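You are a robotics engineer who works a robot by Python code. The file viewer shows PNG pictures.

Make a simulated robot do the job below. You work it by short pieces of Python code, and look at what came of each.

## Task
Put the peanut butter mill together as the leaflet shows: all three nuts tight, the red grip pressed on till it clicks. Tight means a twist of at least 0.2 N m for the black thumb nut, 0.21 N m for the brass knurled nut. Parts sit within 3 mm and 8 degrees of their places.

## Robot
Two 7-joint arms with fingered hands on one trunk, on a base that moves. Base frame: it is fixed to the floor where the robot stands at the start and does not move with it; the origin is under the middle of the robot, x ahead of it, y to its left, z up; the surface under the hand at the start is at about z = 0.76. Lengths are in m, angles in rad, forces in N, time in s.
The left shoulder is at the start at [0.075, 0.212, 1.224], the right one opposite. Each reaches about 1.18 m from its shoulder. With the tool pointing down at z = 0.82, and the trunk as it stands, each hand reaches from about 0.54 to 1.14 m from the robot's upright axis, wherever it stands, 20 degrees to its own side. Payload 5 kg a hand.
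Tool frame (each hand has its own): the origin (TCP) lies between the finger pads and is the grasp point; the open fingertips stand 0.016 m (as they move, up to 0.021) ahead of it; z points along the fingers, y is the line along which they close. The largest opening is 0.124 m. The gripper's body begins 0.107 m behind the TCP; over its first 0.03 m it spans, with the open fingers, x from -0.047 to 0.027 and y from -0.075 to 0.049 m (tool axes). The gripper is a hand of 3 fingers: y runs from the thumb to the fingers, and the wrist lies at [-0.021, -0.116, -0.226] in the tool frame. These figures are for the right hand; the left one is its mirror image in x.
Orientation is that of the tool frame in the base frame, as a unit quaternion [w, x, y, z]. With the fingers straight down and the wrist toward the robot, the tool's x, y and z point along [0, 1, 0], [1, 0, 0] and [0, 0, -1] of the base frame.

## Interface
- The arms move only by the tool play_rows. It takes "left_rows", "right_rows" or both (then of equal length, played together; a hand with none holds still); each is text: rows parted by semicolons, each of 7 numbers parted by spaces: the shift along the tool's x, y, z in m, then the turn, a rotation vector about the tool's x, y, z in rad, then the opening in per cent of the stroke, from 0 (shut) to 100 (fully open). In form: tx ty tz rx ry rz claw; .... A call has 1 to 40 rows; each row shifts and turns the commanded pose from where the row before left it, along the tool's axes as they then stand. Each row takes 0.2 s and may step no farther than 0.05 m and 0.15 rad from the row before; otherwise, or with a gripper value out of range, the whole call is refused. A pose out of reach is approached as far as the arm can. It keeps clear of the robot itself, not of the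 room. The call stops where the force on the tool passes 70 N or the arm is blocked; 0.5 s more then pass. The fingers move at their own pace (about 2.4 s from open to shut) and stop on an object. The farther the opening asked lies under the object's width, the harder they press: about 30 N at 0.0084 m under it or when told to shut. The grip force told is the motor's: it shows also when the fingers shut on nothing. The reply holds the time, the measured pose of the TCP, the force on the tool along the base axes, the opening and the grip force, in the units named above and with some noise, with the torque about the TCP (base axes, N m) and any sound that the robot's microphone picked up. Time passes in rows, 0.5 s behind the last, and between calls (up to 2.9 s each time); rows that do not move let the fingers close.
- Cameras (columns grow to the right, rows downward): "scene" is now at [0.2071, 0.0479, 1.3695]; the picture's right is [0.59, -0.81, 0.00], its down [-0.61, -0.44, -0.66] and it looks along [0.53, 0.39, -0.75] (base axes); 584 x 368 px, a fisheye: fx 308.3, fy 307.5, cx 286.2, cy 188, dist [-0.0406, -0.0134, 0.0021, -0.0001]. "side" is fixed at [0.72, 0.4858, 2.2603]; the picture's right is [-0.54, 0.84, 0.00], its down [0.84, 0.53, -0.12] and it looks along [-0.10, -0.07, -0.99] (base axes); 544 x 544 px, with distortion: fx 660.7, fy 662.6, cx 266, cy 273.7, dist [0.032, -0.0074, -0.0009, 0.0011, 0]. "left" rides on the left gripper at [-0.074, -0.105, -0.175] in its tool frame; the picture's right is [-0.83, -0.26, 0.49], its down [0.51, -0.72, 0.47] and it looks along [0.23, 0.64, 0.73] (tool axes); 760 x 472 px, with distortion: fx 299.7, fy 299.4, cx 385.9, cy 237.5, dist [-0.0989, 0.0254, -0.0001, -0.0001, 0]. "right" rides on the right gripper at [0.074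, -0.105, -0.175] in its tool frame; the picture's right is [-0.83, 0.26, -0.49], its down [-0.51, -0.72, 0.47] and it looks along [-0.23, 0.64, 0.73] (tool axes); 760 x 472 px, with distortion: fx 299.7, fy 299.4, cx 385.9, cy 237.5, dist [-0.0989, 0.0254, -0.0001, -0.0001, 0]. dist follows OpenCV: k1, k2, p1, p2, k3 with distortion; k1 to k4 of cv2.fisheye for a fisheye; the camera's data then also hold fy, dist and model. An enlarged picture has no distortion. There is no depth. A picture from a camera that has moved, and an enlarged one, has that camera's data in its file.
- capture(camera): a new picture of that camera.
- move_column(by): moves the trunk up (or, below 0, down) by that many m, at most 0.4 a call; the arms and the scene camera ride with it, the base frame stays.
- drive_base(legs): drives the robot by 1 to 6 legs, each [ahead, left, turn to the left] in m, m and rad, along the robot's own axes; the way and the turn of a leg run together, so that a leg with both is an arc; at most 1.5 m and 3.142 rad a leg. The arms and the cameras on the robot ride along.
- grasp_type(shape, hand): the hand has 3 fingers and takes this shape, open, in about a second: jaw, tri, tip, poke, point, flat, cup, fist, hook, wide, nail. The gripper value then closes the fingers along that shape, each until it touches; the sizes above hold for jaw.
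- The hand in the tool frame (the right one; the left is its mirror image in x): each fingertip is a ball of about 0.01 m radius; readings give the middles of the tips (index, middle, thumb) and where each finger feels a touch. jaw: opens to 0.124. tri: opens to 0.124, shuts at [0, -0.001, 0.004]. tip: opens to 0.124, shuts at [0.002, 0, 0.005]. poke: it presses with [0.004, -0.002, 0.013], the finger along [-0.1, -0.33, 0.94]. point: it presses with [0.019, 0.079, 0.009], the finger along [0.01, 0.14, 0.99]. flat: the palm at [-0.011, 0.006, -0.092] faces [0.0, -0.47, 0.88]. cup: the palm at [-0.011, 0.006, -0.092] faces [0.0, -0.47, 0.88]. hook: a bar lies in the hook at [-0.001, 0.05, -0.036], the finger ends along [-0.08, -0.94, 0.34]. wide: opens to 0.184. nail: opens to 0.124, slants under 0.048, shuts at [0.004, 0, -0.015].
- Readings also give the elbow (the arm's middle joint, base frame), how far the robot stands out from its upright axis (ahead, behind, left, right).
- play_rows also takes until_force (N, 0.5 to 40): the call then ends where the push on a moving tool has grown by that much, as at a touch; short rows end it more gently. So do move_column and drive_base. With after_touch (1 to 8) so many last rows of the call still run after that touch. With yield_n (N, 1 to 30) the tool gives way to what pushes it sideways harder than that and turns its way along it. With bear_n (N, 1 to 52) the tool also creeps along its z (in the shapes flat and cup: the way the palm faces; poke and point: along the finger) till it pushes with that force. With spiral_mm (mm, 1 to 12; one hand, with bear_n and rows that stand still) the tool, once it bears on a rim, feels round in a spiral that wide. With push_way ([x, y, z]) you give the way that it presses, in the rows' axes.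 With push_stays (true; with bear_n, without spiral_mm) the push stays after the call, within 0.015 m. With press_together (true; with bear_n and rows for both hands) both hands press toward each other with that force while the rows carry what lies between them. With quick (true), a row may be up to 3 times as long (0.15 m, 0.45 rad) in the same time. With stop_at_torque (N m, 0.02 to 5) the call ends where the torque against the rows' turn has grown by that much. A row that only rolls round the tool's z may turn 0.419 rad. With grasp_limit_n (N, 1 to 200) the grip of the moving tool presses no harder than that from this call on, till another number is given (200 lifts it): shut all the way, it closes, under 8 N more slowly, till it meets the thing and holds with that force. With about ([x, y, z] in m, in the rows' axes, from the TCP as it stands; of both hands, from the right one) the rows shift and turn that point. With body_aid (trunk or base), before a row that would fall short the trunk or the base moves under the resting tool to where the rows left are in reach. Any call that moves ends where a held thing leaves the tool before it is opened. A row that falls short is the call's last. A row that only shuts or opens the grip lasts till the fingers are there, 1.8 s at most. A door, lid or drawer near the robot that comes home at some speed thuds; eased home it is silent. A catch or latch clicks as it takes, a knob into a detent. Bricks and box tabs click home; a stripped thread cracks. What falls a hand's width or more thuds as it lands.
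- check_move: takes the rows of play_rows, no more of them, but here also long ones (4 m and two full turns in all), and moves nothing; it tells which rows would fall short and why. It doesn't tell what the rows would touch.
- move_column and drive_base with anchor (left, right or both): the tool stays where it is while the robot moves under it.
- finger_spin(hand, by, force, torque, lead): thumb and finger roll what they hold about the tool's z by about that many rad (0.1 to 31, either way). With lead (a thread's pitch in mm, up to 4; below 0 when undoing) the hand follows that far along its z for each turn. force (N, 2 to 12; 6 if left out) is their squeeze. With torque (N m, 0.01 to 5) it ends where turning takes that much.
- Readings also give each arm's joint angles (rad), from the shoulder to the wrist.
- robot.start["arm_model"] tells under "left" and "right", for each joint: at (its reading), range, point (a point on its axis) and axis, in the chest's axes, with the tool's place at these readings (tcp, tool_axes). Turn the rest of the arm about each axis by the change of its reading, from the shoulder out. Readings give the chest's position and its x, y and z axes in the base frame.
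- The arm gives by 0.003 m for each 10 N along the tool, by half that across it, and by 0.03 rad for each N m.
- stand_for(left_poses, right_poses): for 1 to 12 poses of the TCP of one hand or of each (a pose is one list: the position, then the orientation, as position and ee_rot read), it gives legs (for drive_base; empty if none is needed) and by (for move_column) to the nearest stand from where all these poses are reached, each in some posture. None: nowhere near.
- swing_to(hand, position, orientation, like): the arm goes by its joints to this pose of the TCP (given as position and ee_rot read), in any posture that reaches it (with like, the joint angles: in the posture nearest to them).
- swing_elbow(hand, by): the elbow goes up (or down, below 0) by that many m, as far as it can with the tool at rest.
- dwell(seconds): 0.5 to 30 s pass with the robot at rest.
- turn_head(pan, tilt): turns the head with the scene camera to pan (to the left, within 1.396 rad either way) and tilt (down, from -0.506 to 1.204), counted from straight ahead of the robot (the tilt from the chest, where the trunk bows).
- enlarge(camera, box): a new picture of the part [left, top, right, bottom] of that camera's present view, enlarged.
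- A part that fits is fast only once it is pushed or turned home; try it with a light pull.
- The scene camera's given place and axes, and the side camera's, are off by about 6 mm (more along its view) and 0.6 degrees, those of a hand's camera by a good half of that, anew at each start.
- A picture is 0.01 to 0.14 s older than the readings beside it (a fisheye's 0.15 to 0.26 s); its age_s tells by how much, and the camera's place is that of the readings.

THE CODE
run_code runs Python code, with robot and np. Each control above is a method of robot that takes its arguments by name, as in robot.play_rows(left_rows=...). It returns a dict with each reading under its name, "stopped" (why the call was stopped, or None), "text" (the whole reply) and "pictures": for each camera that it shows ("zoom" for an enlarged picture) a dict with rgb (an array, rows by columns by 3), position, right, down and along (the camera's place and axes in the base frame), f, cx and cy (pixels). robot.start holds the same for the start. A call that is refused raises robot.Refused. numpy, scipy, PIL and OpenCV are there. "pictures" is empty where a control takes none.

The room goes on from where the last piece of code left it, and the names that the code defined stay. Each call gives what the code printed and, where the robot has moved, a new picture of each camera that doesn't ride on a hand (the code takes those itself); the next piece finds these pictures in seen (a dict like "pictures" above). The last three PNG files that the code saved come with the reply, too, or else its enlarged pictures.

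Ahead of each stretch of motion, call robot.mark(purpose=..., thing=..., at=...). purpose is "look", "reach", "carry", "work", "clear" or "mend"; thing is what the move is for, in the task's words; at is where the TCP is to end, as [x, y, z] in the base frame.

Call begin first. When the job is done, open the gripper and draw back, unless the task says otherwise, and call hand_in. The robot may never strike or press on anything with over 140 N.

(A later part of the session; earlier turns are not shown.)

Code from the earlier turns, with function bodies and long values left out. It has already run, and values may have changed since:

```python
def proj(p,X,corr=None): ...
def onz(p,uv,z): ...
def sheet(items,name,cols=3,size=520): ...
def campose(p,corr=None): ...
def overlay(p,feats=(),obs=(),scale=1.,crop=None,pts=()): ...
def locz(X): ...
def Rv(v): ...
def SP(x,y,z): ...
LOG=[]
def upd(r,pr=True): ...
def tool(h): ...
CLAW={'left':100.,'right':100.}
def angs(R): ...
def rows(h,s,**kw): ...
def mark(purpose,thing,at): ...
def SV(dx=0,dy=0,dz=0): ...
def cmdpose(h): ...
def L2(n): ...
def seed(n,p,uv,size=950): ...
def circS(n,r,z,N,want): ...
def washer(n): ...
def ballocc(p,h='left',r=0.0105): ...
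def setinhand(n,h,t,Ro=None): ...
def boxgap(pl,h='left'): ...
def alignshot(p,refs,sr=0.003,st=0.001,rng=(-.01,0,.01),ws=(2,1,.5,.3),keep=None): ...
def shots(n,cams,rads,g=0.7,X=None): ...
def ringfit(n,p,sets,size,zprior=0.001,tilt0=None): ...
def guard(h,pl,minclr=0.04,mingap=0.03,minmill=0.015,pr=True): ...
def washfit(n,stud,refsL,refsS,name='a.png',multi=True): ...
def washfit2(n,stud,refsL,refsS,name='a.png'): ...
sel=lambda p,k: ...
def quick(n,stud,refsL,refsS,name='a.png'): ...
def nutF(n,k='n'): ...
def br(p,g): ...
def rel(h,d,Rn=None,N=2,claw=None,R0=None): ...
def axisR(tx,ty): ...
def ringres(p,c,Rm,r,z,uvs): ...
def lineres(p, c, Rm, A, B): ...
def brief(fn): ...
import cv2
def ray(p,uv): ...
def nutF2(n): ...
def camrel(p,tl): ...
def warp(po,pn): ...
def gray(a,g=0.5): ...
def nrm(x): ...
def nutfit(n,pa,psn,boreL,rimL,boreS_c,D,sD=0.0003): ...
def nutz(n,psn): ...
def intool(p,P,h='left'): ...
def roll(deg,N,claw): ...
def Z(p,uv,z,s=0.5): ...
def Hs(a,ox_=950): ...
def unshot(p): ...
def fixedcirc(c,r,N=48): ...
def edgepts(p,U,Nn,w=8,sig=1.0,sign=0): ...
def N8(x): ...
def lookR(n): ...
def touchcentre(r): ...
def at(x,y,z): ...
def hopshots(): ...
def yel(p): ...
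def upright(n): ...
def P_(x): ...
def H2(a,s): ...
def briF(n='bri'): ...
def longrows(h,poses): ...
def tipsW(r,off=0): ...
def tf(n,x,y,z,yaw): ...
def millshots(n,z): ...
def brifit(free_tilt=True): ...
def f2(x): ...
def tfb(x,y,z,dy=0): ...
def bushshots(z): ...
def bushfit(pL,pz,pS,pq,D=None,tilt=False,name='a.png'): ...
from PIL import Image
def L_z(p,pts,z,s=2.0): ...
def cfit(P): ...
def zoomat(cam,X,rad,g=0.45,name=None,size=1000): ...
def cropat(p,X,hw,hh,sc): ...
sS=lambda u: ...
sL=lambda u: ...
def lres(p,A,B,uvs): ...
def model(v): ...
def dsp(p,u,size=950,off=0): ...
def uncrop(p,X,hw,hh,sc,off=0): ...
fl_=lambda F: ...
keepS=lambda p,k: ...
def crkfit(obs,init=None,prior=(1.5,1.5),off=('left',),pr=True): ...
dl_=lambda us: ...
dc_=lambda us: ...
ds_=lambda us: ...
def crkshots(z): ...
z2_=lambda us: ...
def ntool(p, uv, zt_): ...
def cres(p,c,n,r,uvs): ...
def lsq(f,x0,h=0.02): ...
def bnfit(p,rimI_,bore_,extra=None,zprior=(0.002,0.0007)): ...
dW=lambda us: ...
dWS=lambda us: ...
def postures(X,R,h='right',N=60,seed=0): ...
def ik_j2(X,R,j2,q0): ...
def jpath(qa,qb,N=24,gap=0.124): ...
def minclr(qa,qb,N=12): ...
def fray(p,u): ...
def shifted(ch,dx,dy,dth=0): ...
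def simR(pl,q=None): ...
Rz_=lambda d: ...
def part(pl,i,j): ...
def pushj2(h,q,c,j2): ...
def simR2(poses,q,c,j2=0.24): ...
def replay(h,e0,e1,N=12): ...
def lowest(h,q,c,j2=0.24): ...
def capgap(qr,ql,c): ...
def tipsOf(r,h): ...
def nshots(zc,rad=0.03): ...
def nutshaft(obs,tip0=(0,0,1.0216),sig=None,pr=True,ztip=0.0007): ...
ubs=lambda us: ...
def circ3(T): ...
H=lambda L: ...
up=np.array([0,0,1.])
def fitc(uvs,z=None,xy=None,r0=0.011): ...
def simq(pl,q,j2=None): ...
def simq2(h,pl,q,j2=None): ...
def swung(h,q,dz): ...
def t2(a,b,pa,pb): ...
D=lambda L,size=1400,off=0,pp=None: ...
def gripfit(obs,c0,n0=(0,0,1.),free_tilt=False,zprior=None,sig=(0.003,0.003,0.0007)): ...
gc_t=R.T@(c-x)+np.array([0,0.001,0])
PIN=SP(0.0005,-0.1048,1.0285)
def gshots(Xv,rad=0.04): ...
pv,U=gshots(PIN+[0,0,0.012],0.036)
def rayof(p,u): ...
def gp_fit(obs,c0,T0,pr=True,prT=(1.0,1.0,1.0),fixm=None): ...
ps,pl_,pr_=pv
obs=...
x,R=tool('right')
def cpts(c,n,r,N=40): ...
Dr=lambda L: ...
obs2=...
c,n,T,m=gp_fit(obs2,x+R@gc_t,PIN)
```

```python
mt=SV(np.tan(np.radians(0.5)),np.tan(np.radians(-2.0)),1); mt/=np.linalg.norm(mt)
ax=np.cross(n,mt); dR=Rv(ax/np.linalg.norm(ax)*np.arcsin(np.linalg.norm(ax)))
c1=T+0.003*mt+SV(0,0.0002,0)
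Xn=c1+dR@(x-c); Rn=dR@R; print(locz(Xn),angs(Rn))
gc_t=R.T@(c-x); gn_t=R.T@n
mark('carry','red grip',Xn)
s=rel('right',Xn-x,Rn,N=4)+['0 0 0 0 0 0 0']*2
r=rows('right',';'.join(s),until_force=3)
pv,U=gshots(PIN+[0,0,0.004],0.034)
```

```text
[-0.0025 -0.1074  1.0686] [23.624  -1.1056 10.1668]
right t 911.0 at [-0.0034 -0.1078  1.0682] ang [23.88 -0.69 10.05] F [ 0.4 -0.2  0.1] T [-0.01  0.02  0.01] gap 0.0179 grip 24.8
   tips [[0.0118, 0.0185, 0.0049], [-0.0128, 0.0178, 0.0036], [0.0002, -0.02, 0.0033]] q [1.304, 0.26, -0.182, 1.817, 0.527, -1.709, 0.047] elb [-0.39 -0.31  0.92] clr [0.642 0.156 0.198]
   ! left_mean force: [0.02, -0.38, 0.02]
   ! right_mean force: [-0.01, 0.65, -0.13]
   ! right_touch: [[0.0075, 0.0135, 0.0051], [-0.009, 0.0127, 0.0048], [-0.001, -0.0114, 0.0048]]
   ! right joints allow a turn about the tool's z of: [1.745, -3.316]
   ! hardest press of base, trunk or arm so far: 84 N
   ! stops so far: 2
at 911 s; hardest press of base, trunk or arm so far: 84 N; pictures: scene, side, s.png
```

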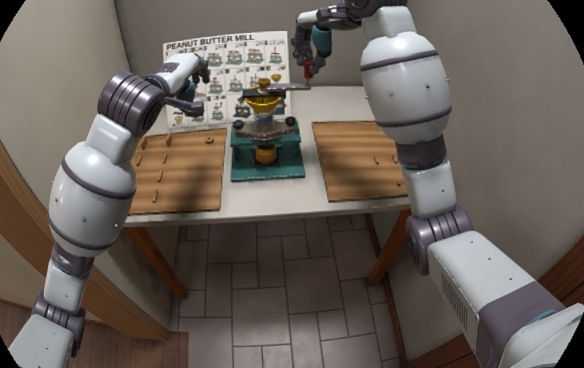

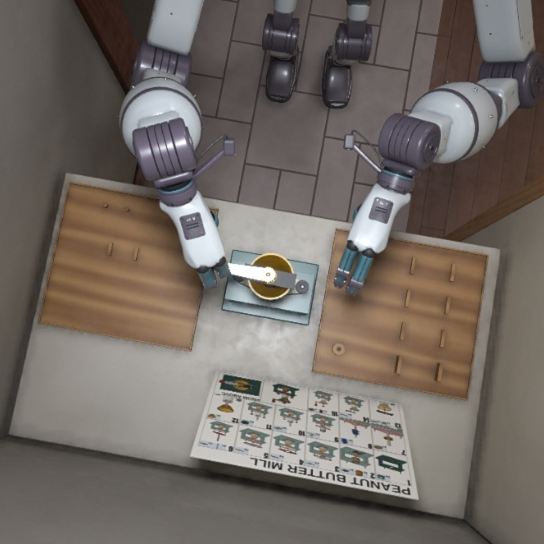

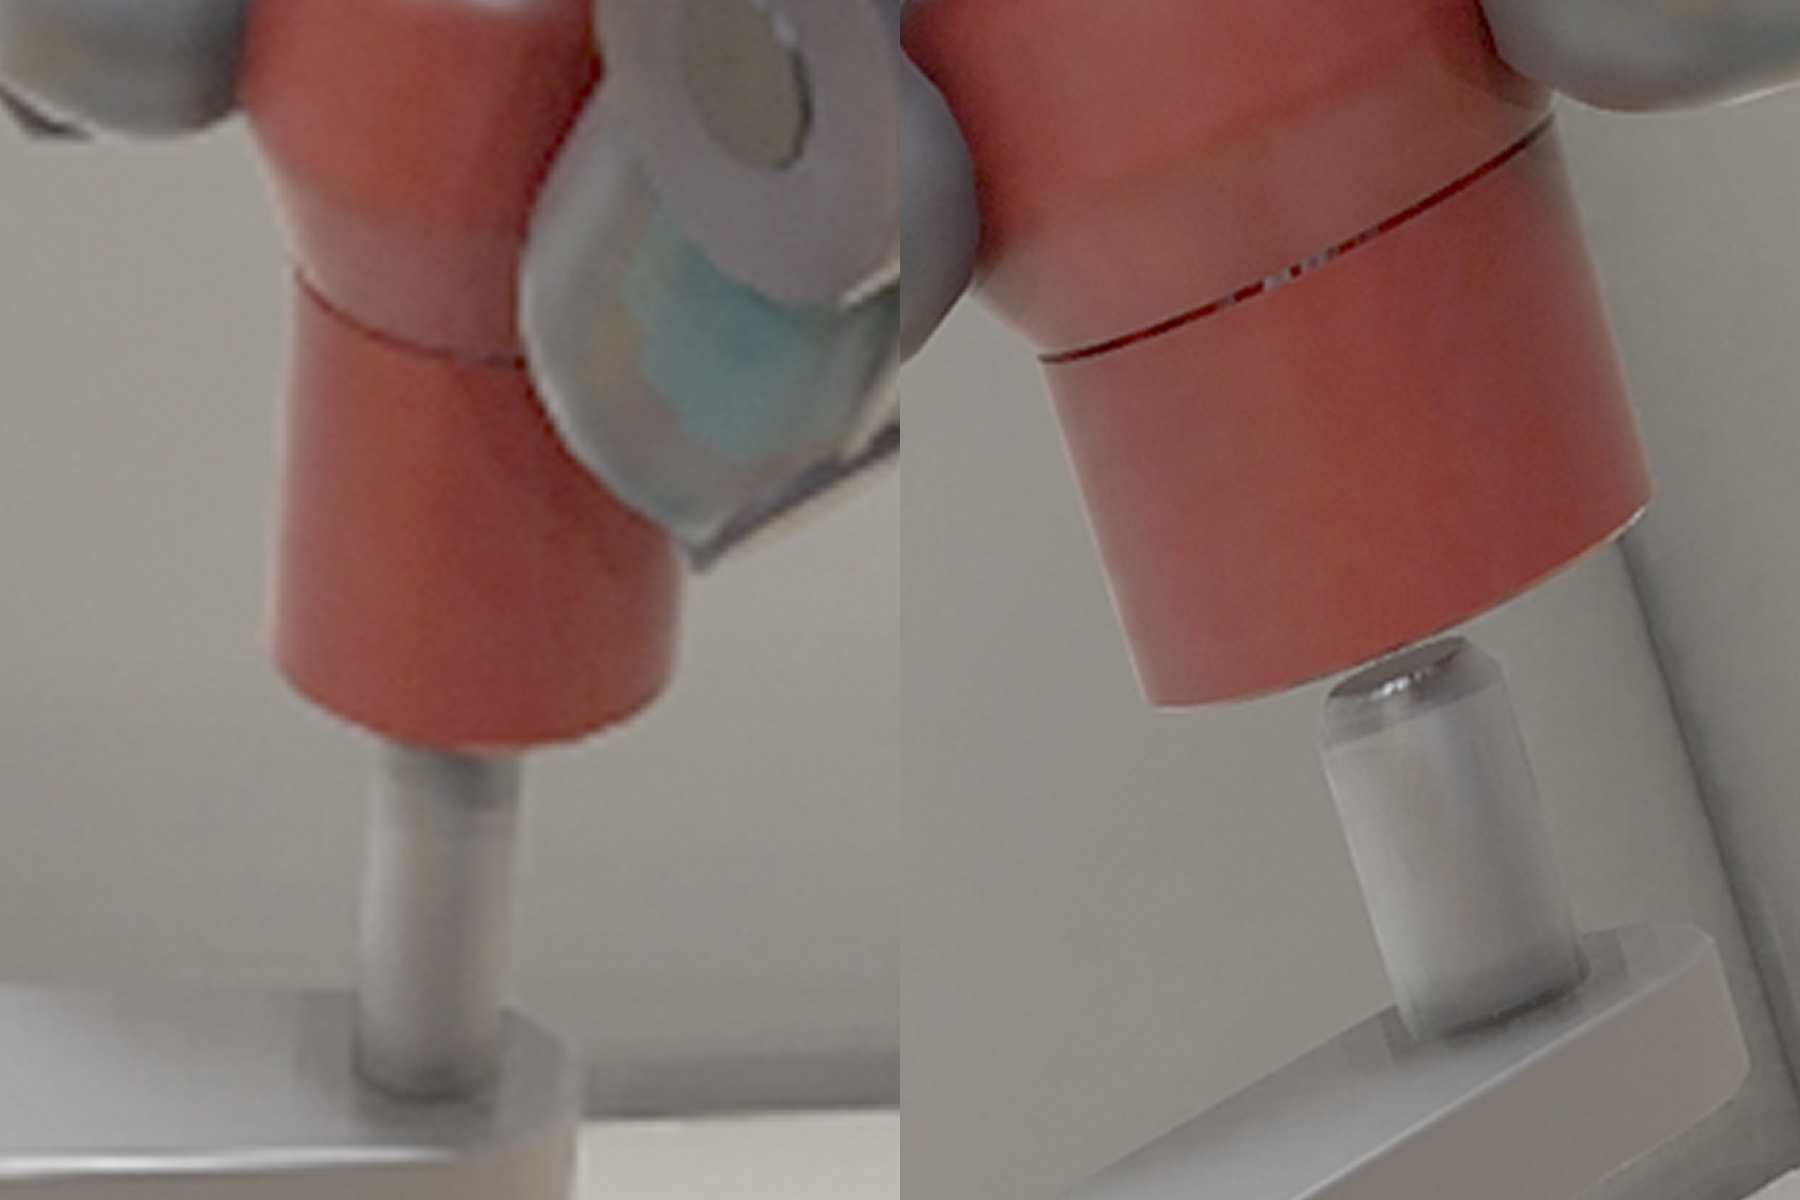

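```python
ps,pl_,pr_=pv
obs=[(ps,'gs',U(0,[(292,300),(281,470),(270,640),(681,580),(677,660)])),
(ps,'foot',U(0,[(285,685),(340,722),(410,745),(490,754),(570,743),(630,717),(665,690)])),
(ps,'groove',U(0,[(298,280),(340,318),(400,345),(460,358),(520,363)])),
(ps,'ps',U(0,[(373,780),(363,900),(353,1030),(521,780),(512,900),(502,1030)])),
(ps,'pbase',U(0,[(358,1068),(390,1092),(430,1099),(470,1092),(495,1070)])),
(pl_,'gs',U(1,[(1043,370),(1095,535),(1146,695),(1558,130),(1607,310),(1654,485)])),
(pl_,'foot',U(1,[(1165,709),(1240,703),(1330,680),(1440,638),(1550,580),(1640,517)])),
(pl_,'groove',U(1,[(1050,358),(1150,334),(1270,285),(1400,220),(1500,158),(1548,120)])),
(pl_,'top',U(1,[(1398,667)])),(pl_,'ps',U(1,[(1323,750),(1360,875),(1398,1000),(1503,680),(1543,815),(1583,950)]))]
x,R=tool('right')
c,n,T,m=gp_fit(obs,x+R@gc_t,PIN)
```

```text
res max 4.0 rms 1.35 dr [-0.56 -0.13] offs [-0.7 -1.1  1.5 -2. ]
foot [-0.0042 -0.1044  1.0329] tilt [ 1.5 -1.8]  pin [-0.0035 -0.1038  1.0299] tilt [-1.5 -0.8]
foot above pin top 3.0 mm; lateral [-0.6 -0.6 -0. ]
at 911 s; hardest press of base, trunk or arm so far: 84 N; pictures: none, as the robot has not moved
```

```python
mark('work','red grip',x-0.0235*mt)
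s=rel('right',SV(0.0006,0.0007,0)-0.001*mt,None,N=1)+rel('right',-0.0225*mt,None,N=12)
x_start=cmdpose('right')[0]
r=rows('right',';'.join(s),until_force=3)
r=upd(robot.dwell(seconds=0.5),False); print(r['right_mean force'],r['right_ft_torque'],locz(np.array(r['right_position'])),r['right_touch'])
pv,U=gshots(PIN+[0,0,-0.006],0.036)
```

```text
right t 914.0 at [-0.0026 -0.105   1.045 ] ang [23.83 -0.85  9.92] F [0.1 0.2 0.4] T [0.   0.03 0.  ] gap 0.0173 grip 24.7
   tips [[0.0132, 0.0172, 0.0048], [-0.0128, 0.0178, 0.0036], [-0.0005, -0.0202, 0.0029]] q [1.267, 0.26, -0.187, 1.819, 0.518, -1.674, 0.04] elb [-0.4  -0.3   0.91] clr [0.64  0.156 0.193]
   ! right_touch: [[0.0095, 0.0119, 0.0054], [-0.0099, 0.0124, 0.005], [-0.0004, -0.0119, 0.0041]]
   ! right joints allow a turn about the tool's z of: [1.745, -3.316]
   ! hardest press of base, trunk or arm so far: 84 N
   ! stops so far: 2
[0.36, 0.32, 0.5] [-0.01, 0.01, 0.0] [-0.0026 -0.1049  1.0447] [[0.0091, 0.0127, 0.0047], [-0.0087, 0.0131, 0.0048], [-0.0012, -0.0116, 0.0038]]
at 915 s; hardest press of base, trunk or arm so far: 84 N; pictures: scene, side, s.png
```

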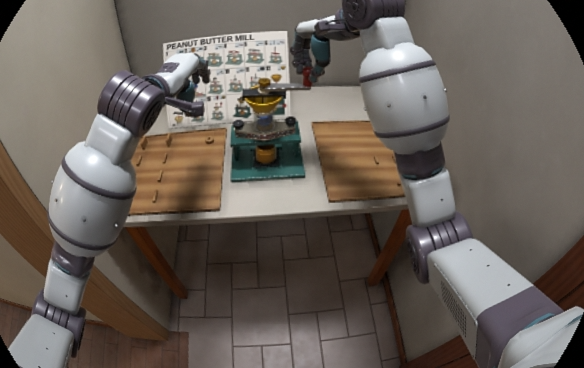

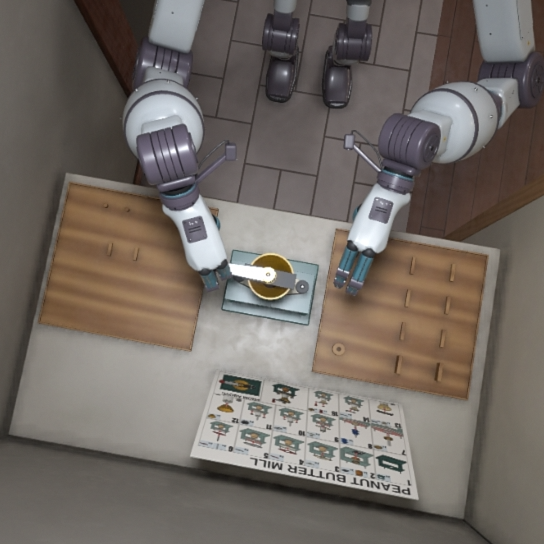

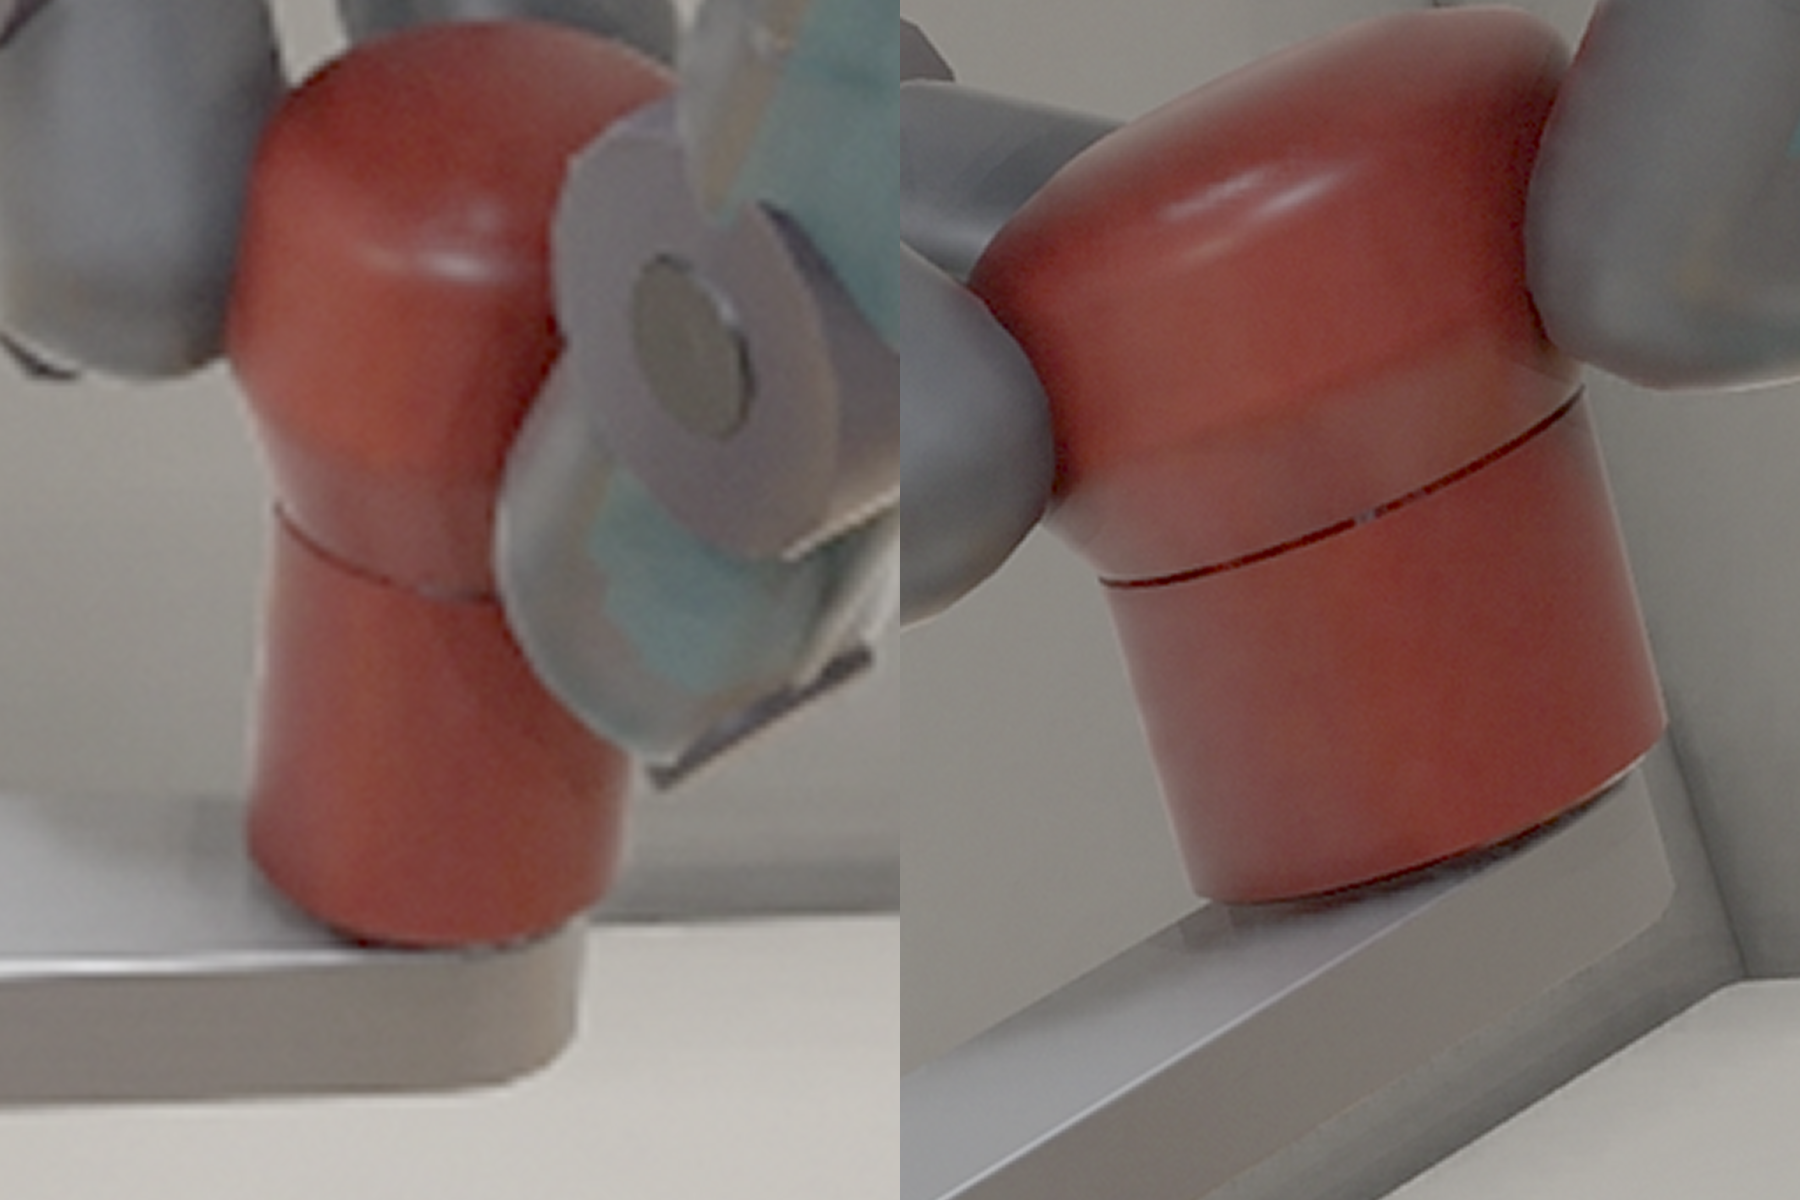

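```python
s=rel('right',-0.010*mt,None,N=14)
r=rows('right',';'.join(s),until_force=10)
print([l for l in r['text'].split('\n') if 'sound' in l or 'click' in l or 'stop' in l])
r=upd(robot.dwell(seconds=0.5),False); print(r['right_mean force'],r['right_ft_torque'],locz(np.array(r['right_position'])),r['right_touch'],[l for l in r['text'].split('\n') if 'sound' in l or 'click' in l])
pm=[zoomat('scene',SP(0,-0.03,0.99),0.095,0.5),zoomat('left',SP(0,-0.1,1.015),0.03,0.5),zoomat('left',SP(0,0,0.96),0.06,0.5),zoomat('scene',SP(0,0,0.93),0.04,0.5)]
sheet(pm,'s.png',2,950)
```

```text
right t 917.8 at [-0.0009 -0.1054  1.0427] ang [23.71 -0.88 10.38] F [-0.2 -0.8  2.7] T [0.03 0.07 0.06] gap 0.0181 grip 24.9
   tips [[0.0117, 0.0177, 0.0052], [-0.0124, 0.0178, 0.0046], [-0.0001, -0.0204, 0.0029]] q [1.26, 0.262, -0.185, 1.819, 0.518, -1.663, 0.038] elb [-0.4  -0.3   0.91] clr [0.642 0.154 0.192]
   ! right_touch: [[0.0087, 0.0113, 0.005], [-0.0091, 0.0128, 0.0057], [-0.0016, -0.0117, 0.0029]]
   ! right joints allow a turn about the tool's z of: [1.745, -3.316]
   ! heard: snap
   ! hardest press of base, trunk or arm so far: 84 N
   ! stops so far: 2
   ! stopped in row 14 (right hand): the force on the tool changed by as much as was asked; the commanded pose now lies on the row's line, as far along as the tool got
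['stops so far: 2', "stopped in row 14 (right hand): the force on the tool changed by as much as was asked; the commanded pose now lies on the row's line, as far along as the tool got"]
[0.15, -1.34, 3.24] [-0.01, 0.01, 0.0] [-0.003  -0.1063  1.0429] [[0.0087, 0.0116, 0.0045], [-0.009, 0.0125, 0.0054], [-0.0005, -0.0124, 0.0029]] []
at 918 s; hardest press of base, trunk or arm so far: 84 N; pictures: scene, side, s.png
```

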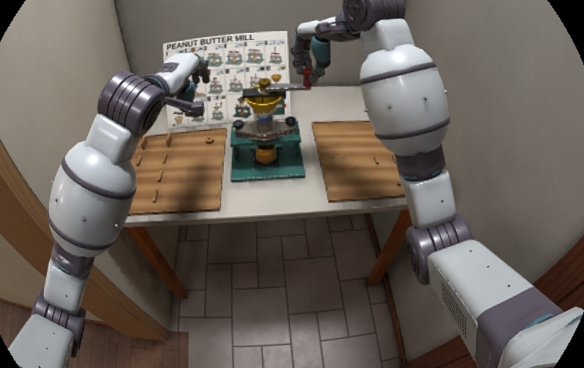

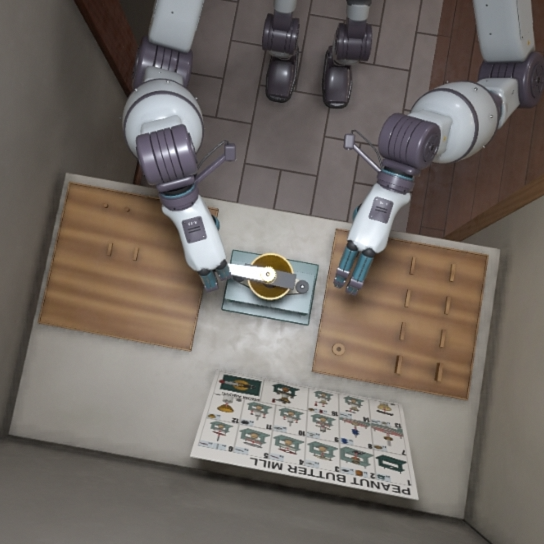

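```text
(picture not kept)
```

```python
print([l for l in LOG[-2]['text'].split('\n') if 'heard' in l])
mark('work','red grip',tool('right')[0]+SV(0,0.002,0.006))
s=rel('right',SV(0,0.0025,0.006),None,N=5)+['0 0 0 0 0 0 0']*3
r=rows('right',';'.join(s))
pm2=[zoomat('scene',SP(0,-0.03,0.99),0.095,0.5),zoomat('left',SP(0,-0.1,1.015),0.03,0.5),zoomat('left',SP(0,0,0.96),0.06,0.5),zoomat('side',SP(0,-0.02,1.0),0.07,0.7)]
sheet(pm2,'s.png',2,950)
```

```text
['heard: snap']
right t 920.0 at [-0.0004 -0.1021  1.0466] ang [23.8  -0.78 10.23] F [-0.9  1.  -3. ] T [-0.06  0.07  0.04] gap 0.0175 grip 25.2
   tips [[0.0117, 0.0177, 0.0052], [-0.0124, 0.0178, 0.0046], [0.0004, -0.0203, 0.0024]] q [1.269, 0.258, -0.19, 1.819, 0.515, -1.67, 0.044] elb [-0.4  -0.3   0.91] clr [0.638 0.157 0.192]
   ! left_mean force: [-0.15, -0.37, 0.04]
   ! right_mean force: [-0.87, 0.56, -2.64]
   ! right_touch: [[0.0088, 0.0118, 0.0053], [-0.0088, 0.0137, 0.0047], [-0.0012, -0.0117, 0.0034]]
   ! right joints allow a turn about the tool's z of: [1.745, -3.316]
   ! hardest press of base, trunk or arm so far: 84 N
   ! stops so far: 2
at 920 s; hardest press of base, trunk or arm so far: 84 N; pictures: scene, side, s.png
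```

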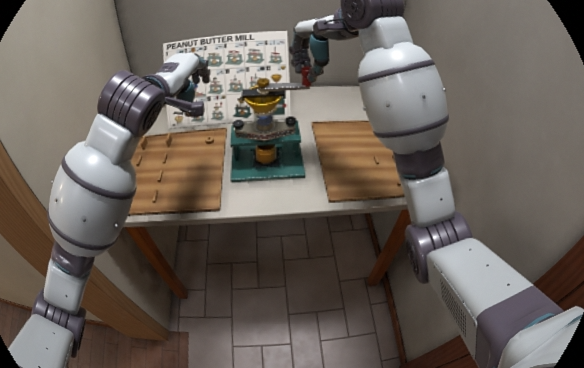

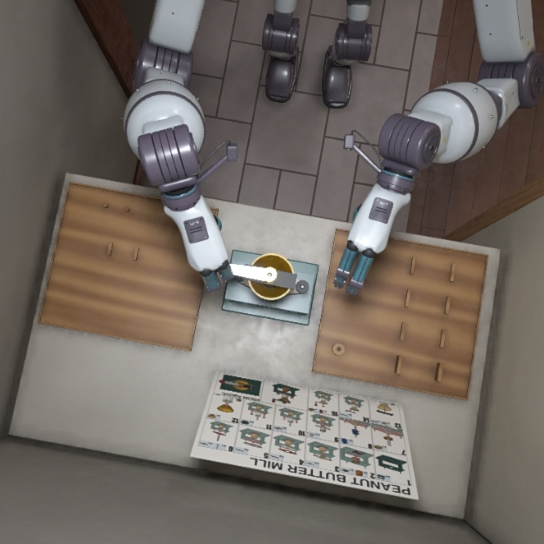

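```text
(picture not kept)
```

```python
s=rel('right',SV(0,-0.0015,-0.003),None,N=4)+['0 0 0 0 0 0 0']*3
r=rows('right',';'.join(s))
F=np.array(r['right_mean force']); print(locz(SP(0,0,0)+F))
pm3=[zoomat('scene',SP(0,-0.03,0.99),0.095,0.5),zoomat('left',SP(0,0,0.96),0.06,0.5)]
sheet(pm3,'s.png',2,950)
```

```text
right t 921.5 at [-0.0013 -0.1044  1.0445] ang [23.78 -0.83 10.39] F [ 0.6 -0.8  1. ] T [-0.04  0.05  0.05] gap 0.0175 grip 24.5
   tips [[0.012, 0.0163, 0.0048], [-0.0124, 0.0178, 0.0046], [0.0004, -0.0203, 0.0024]] q [1.265, 0.26, -0.188, 1.819, 0.517, -1.667, 0.042] elb [-0.4  -0.3   0.91] clr [0.64  0.156 0.193]
   ! left_mean force: [0.0, -0.08, -0.22]
   ! right_mean force: [0.34, -1.32, 1.03]
   ! right_touch: [[0.0089, 0.0125, 0.0051], [-0.0093, 0.0133, 0.0046], [-0.0021, -0.0116, 0.0035]]
   ! right joints allow a turn about the tool's z of: [1.745, -3.316]
   ! hardest press of base, trunk or arm so far: 84 N
   ! stops so far: 2
[-0.2037 -1.3478  1.03  ]
at 922 s; hardest press of base, trunk or arm so far: 84 N; pictures: scene, side, s.png
```

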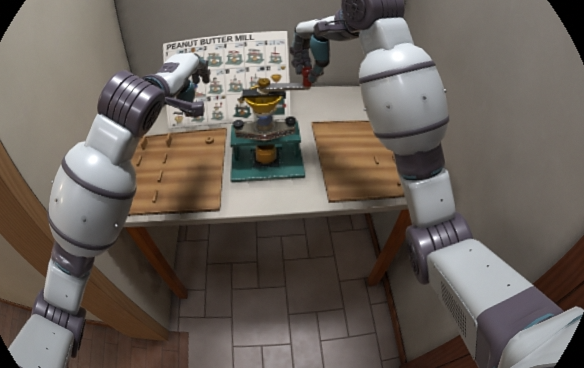

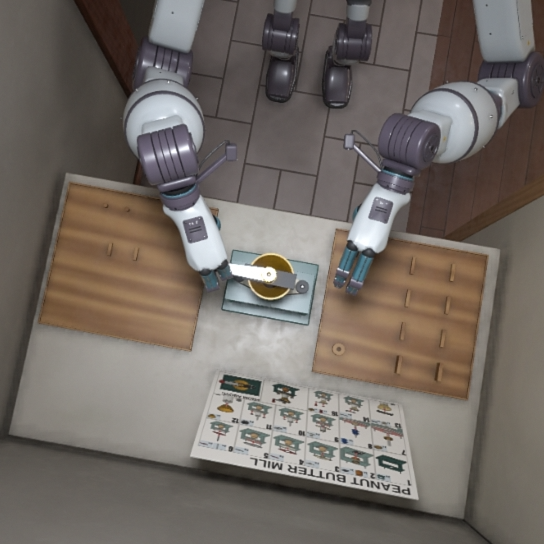

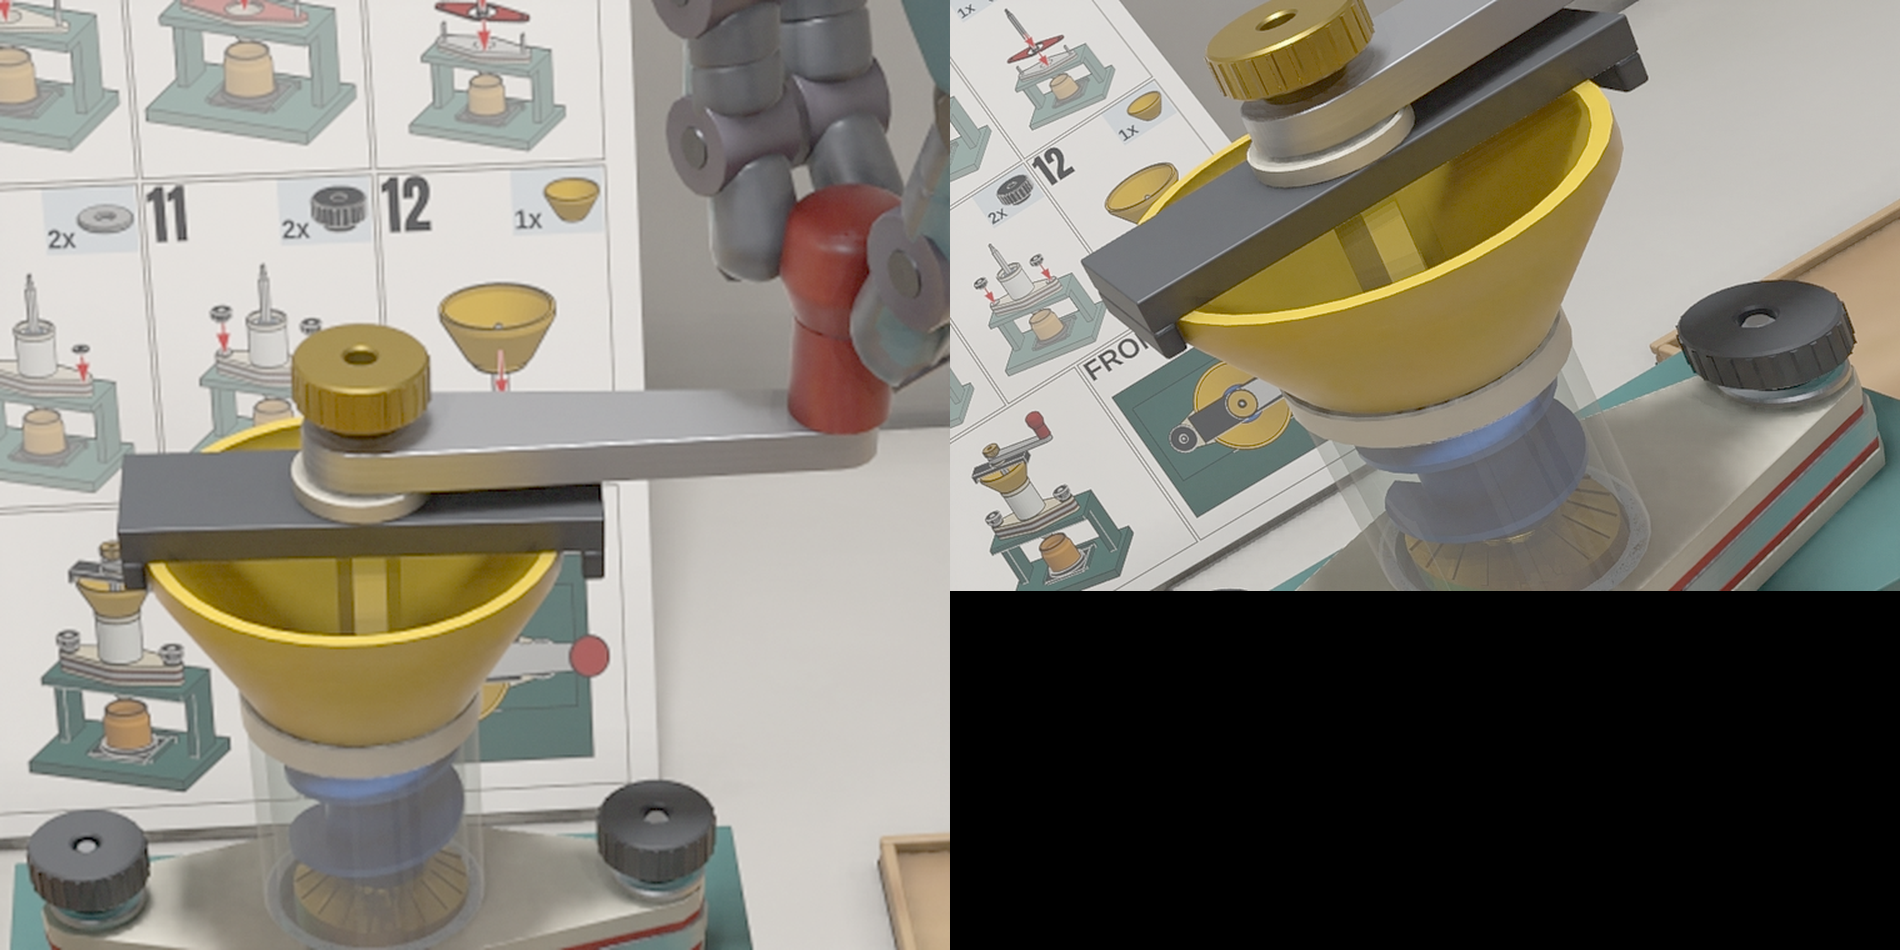

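```python
mark('clear','red grip',SP(-0.08,-0.19,1.08))
r=rows('right','0 0 0 0 0 0 20;0 0 0 0 0 0 30;0 0 0 0 0 0 50'); CLAW['right']=50
pm4=[zoomat('scene',SP(0,-0.03,0.99),0.095,0.5),zoomat('side',SP(0,-0.02,1.0),0.085,0.7),zoomat('left',SP(0,0,0.96),0.06,0.5),zoomat('left',SP(0,-0.1,1.02),0.035,0.5)]
sheet(pm4,'s.png',2,950)
```

```text
right t 923.9 at [-0.0017 -0.1037  1.0442] ang [23.84 -0.83 10.36] F [ 0.1 -0.4  0.3] T [-0.   -0.01 -0.01] gap 0.0603 grip 0.1
   tips [[0.0122, 0.0398, 0.0052], [-0.0131, 0.0414, 0.0044], [0.0, -0.0409, 0.0028]] q [1.264, 0.26, -0.188, 1.82, 0.515, -1.665, 0.042] elb [-0.4  -0.3   0.91] clr [0.64  0.156 0.192]
   ! left_mean force: [-0.09, -0.03, -0.11]
   ! right_mean force: [0.1, -0.48, 0.53]
   ! right joints allow a turn about the tool's z of: [1.745, -3.316]
   ! hardest press of base, trunk or arm so far: 84 N
   ! stops so far: 2
at 924 s; hardest press of base, trunk or arm so far: 84 N; pictures: scene, side, s.png
```

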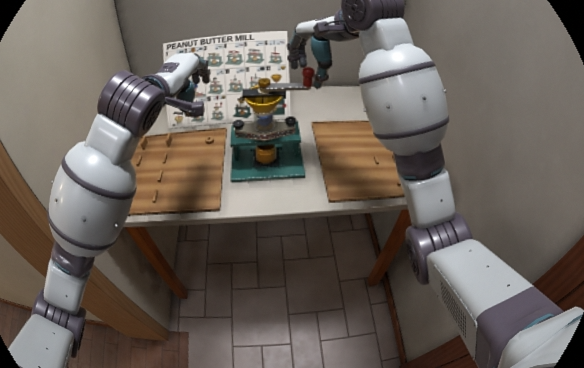

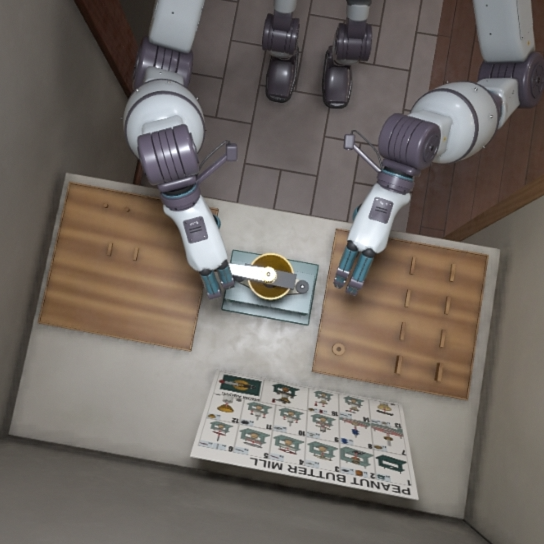

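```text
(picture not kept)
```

```python
pt=[zoomat('side',SP(0,0,1.0),0.06,0.8),zoomat('scene',SP(0,0,0.97),0.05,0.5)]
sheet(pt,'s.png',2,950)
p=pm4[1]; Ds=lambda L:[dsp(p,u,950,950) for u in L]
print('nut',locz(onz(p,Ds([(1521,465)])[0],1.0245)))
cs=np.array([locz(onz(p,u,0.995)) for u in Ds([(1829,466),(1793,633),(1271,349),(1237,515)])]); d=(cs[2]+cs[3]-cs[0]-cs[1])/2
print('bridge',cs.mean(0),np.degrees(np.arctan2(d[1],d[0])))
def fc(p,uv,z,r0): 
    s=lsq(lambda v:np.ravel(cres(p,SP(v[0],v[1],z),up,v[2],uv)),[0,0,r0]); return s.x.round(4),np.abs(s.fun).max().round(1)
print('bush',fc(p,Ds([(1612,480),(1600,525),(1570,557),(1535,567),(1495,560)]),0.997,0.013))
print('hopper',fc(p,Ds([(1547,238),(1700,290),(1790,430),(1750,632),(1650,718),(1547,741),(1400,693),(1303,545),(1340,352),(1440,263)]),0.9866,0.045))
print('nutA',locz(onz(p,Ds([(1887,600)])[0],0.906)))
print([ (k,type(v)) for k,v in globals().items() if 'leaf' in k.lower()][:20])
```

```text
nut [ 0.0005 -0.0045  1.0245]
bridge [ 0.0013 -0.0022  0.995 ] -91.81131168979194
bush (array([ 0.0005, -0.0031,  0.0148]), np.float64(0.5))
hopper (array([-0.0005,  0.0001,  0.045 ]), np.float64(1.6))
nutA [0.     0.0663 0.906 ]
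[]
at 924 s; hardest press of base, trunk or arm so far: 84 N; pictures: s.png
```

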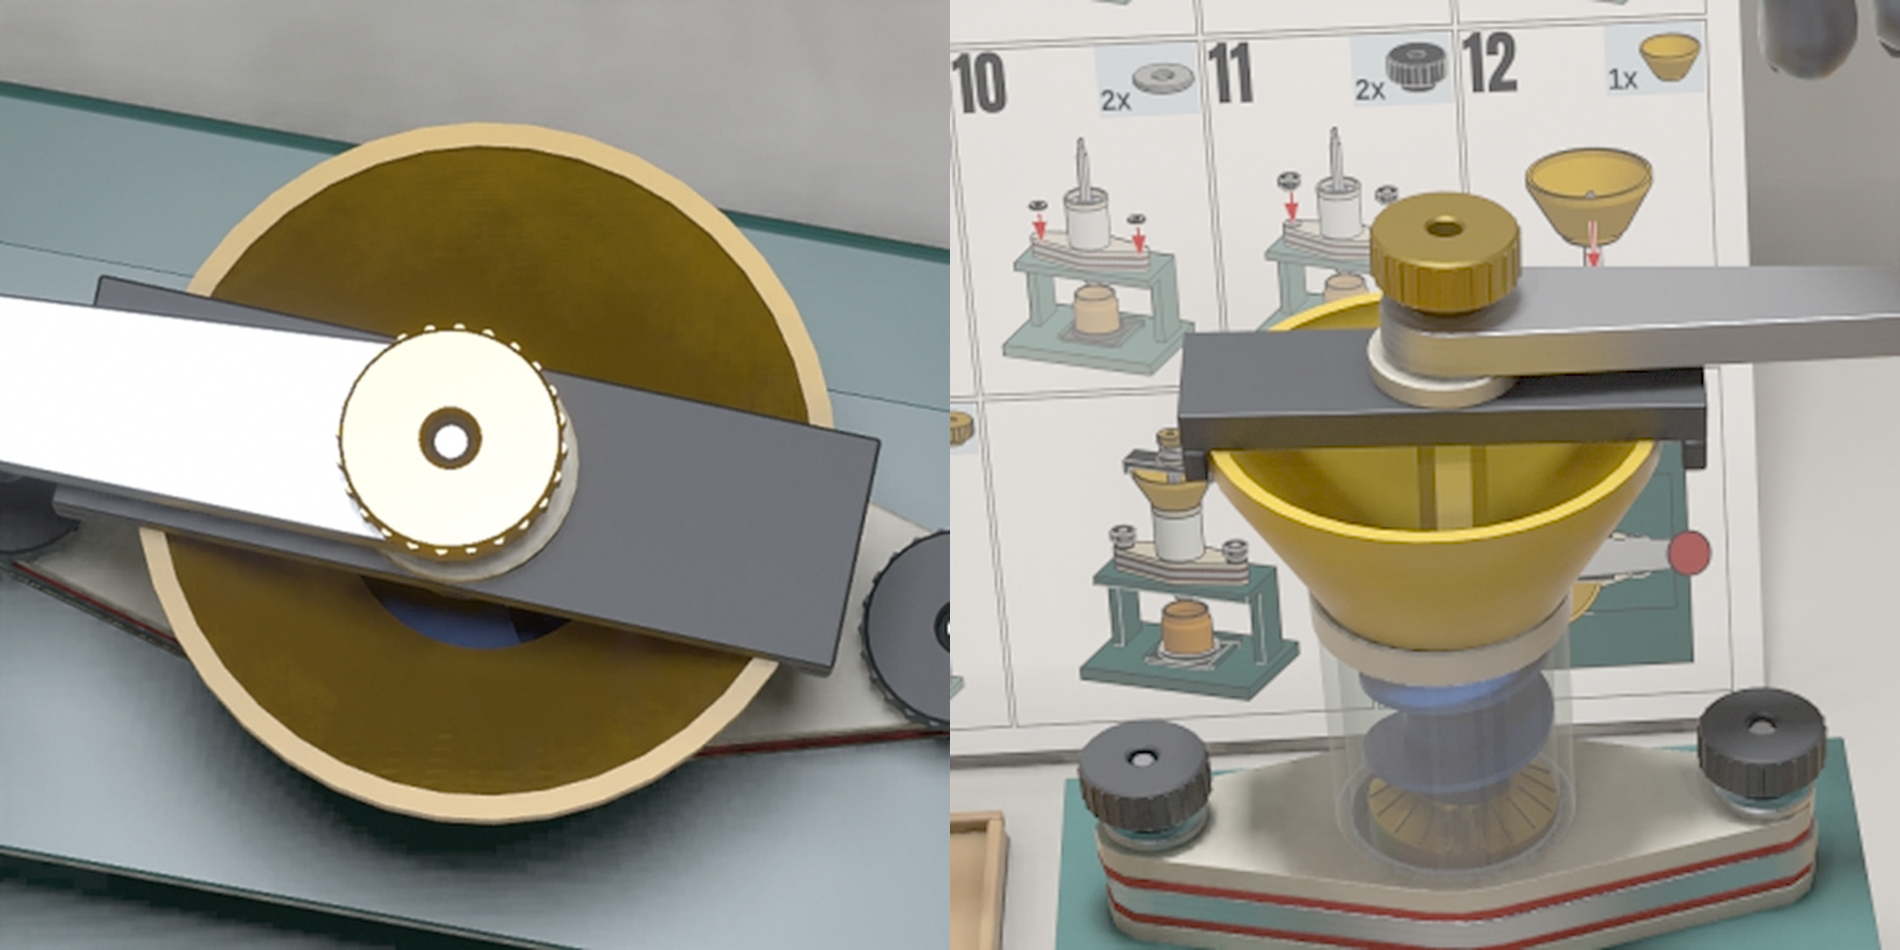

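```python
p=zoomat('side',SP(0,0,0.995),0.06,1.0); print(p['rgb'].shape,p['f'],locz(campose(p)[1]))
# rectify the side view onto the plane of the bridge top, 16 px per mm
def rect(p,z,x0,x1,y0,y1,k=16):
    W=int((y1-y0)*1e3*k); H_=int((x1-x0)*1e3*k)
    src=np.float32([np.ravel(proj(p,SP(x,y,z))) for x,y in ((x1,y1),(x1,y0),(x0,y0),(x0,y1))]); dst=np.float32([(0,0),(W,0),(W,H_),(0,H_)])
    return cv2.warpPerspective(p['rgb'],cv2.getPerspectiveTransform(src,dst),(W,H_),flags=cv2.INTER_CUBIC)
im=rect(p,0.9948,-0.05,0.05,-0.057,0.057)
Image.fromarray(im).save('s.png'); print(im.shape)
```

```text
(544, 544, 3) 5801.7 [0.1425 0.0184 2.2587]
(1600, 1824, 3)
at 924 s; hardest press of base, trunk or arm so far: 84 N; pictures: s.png
```

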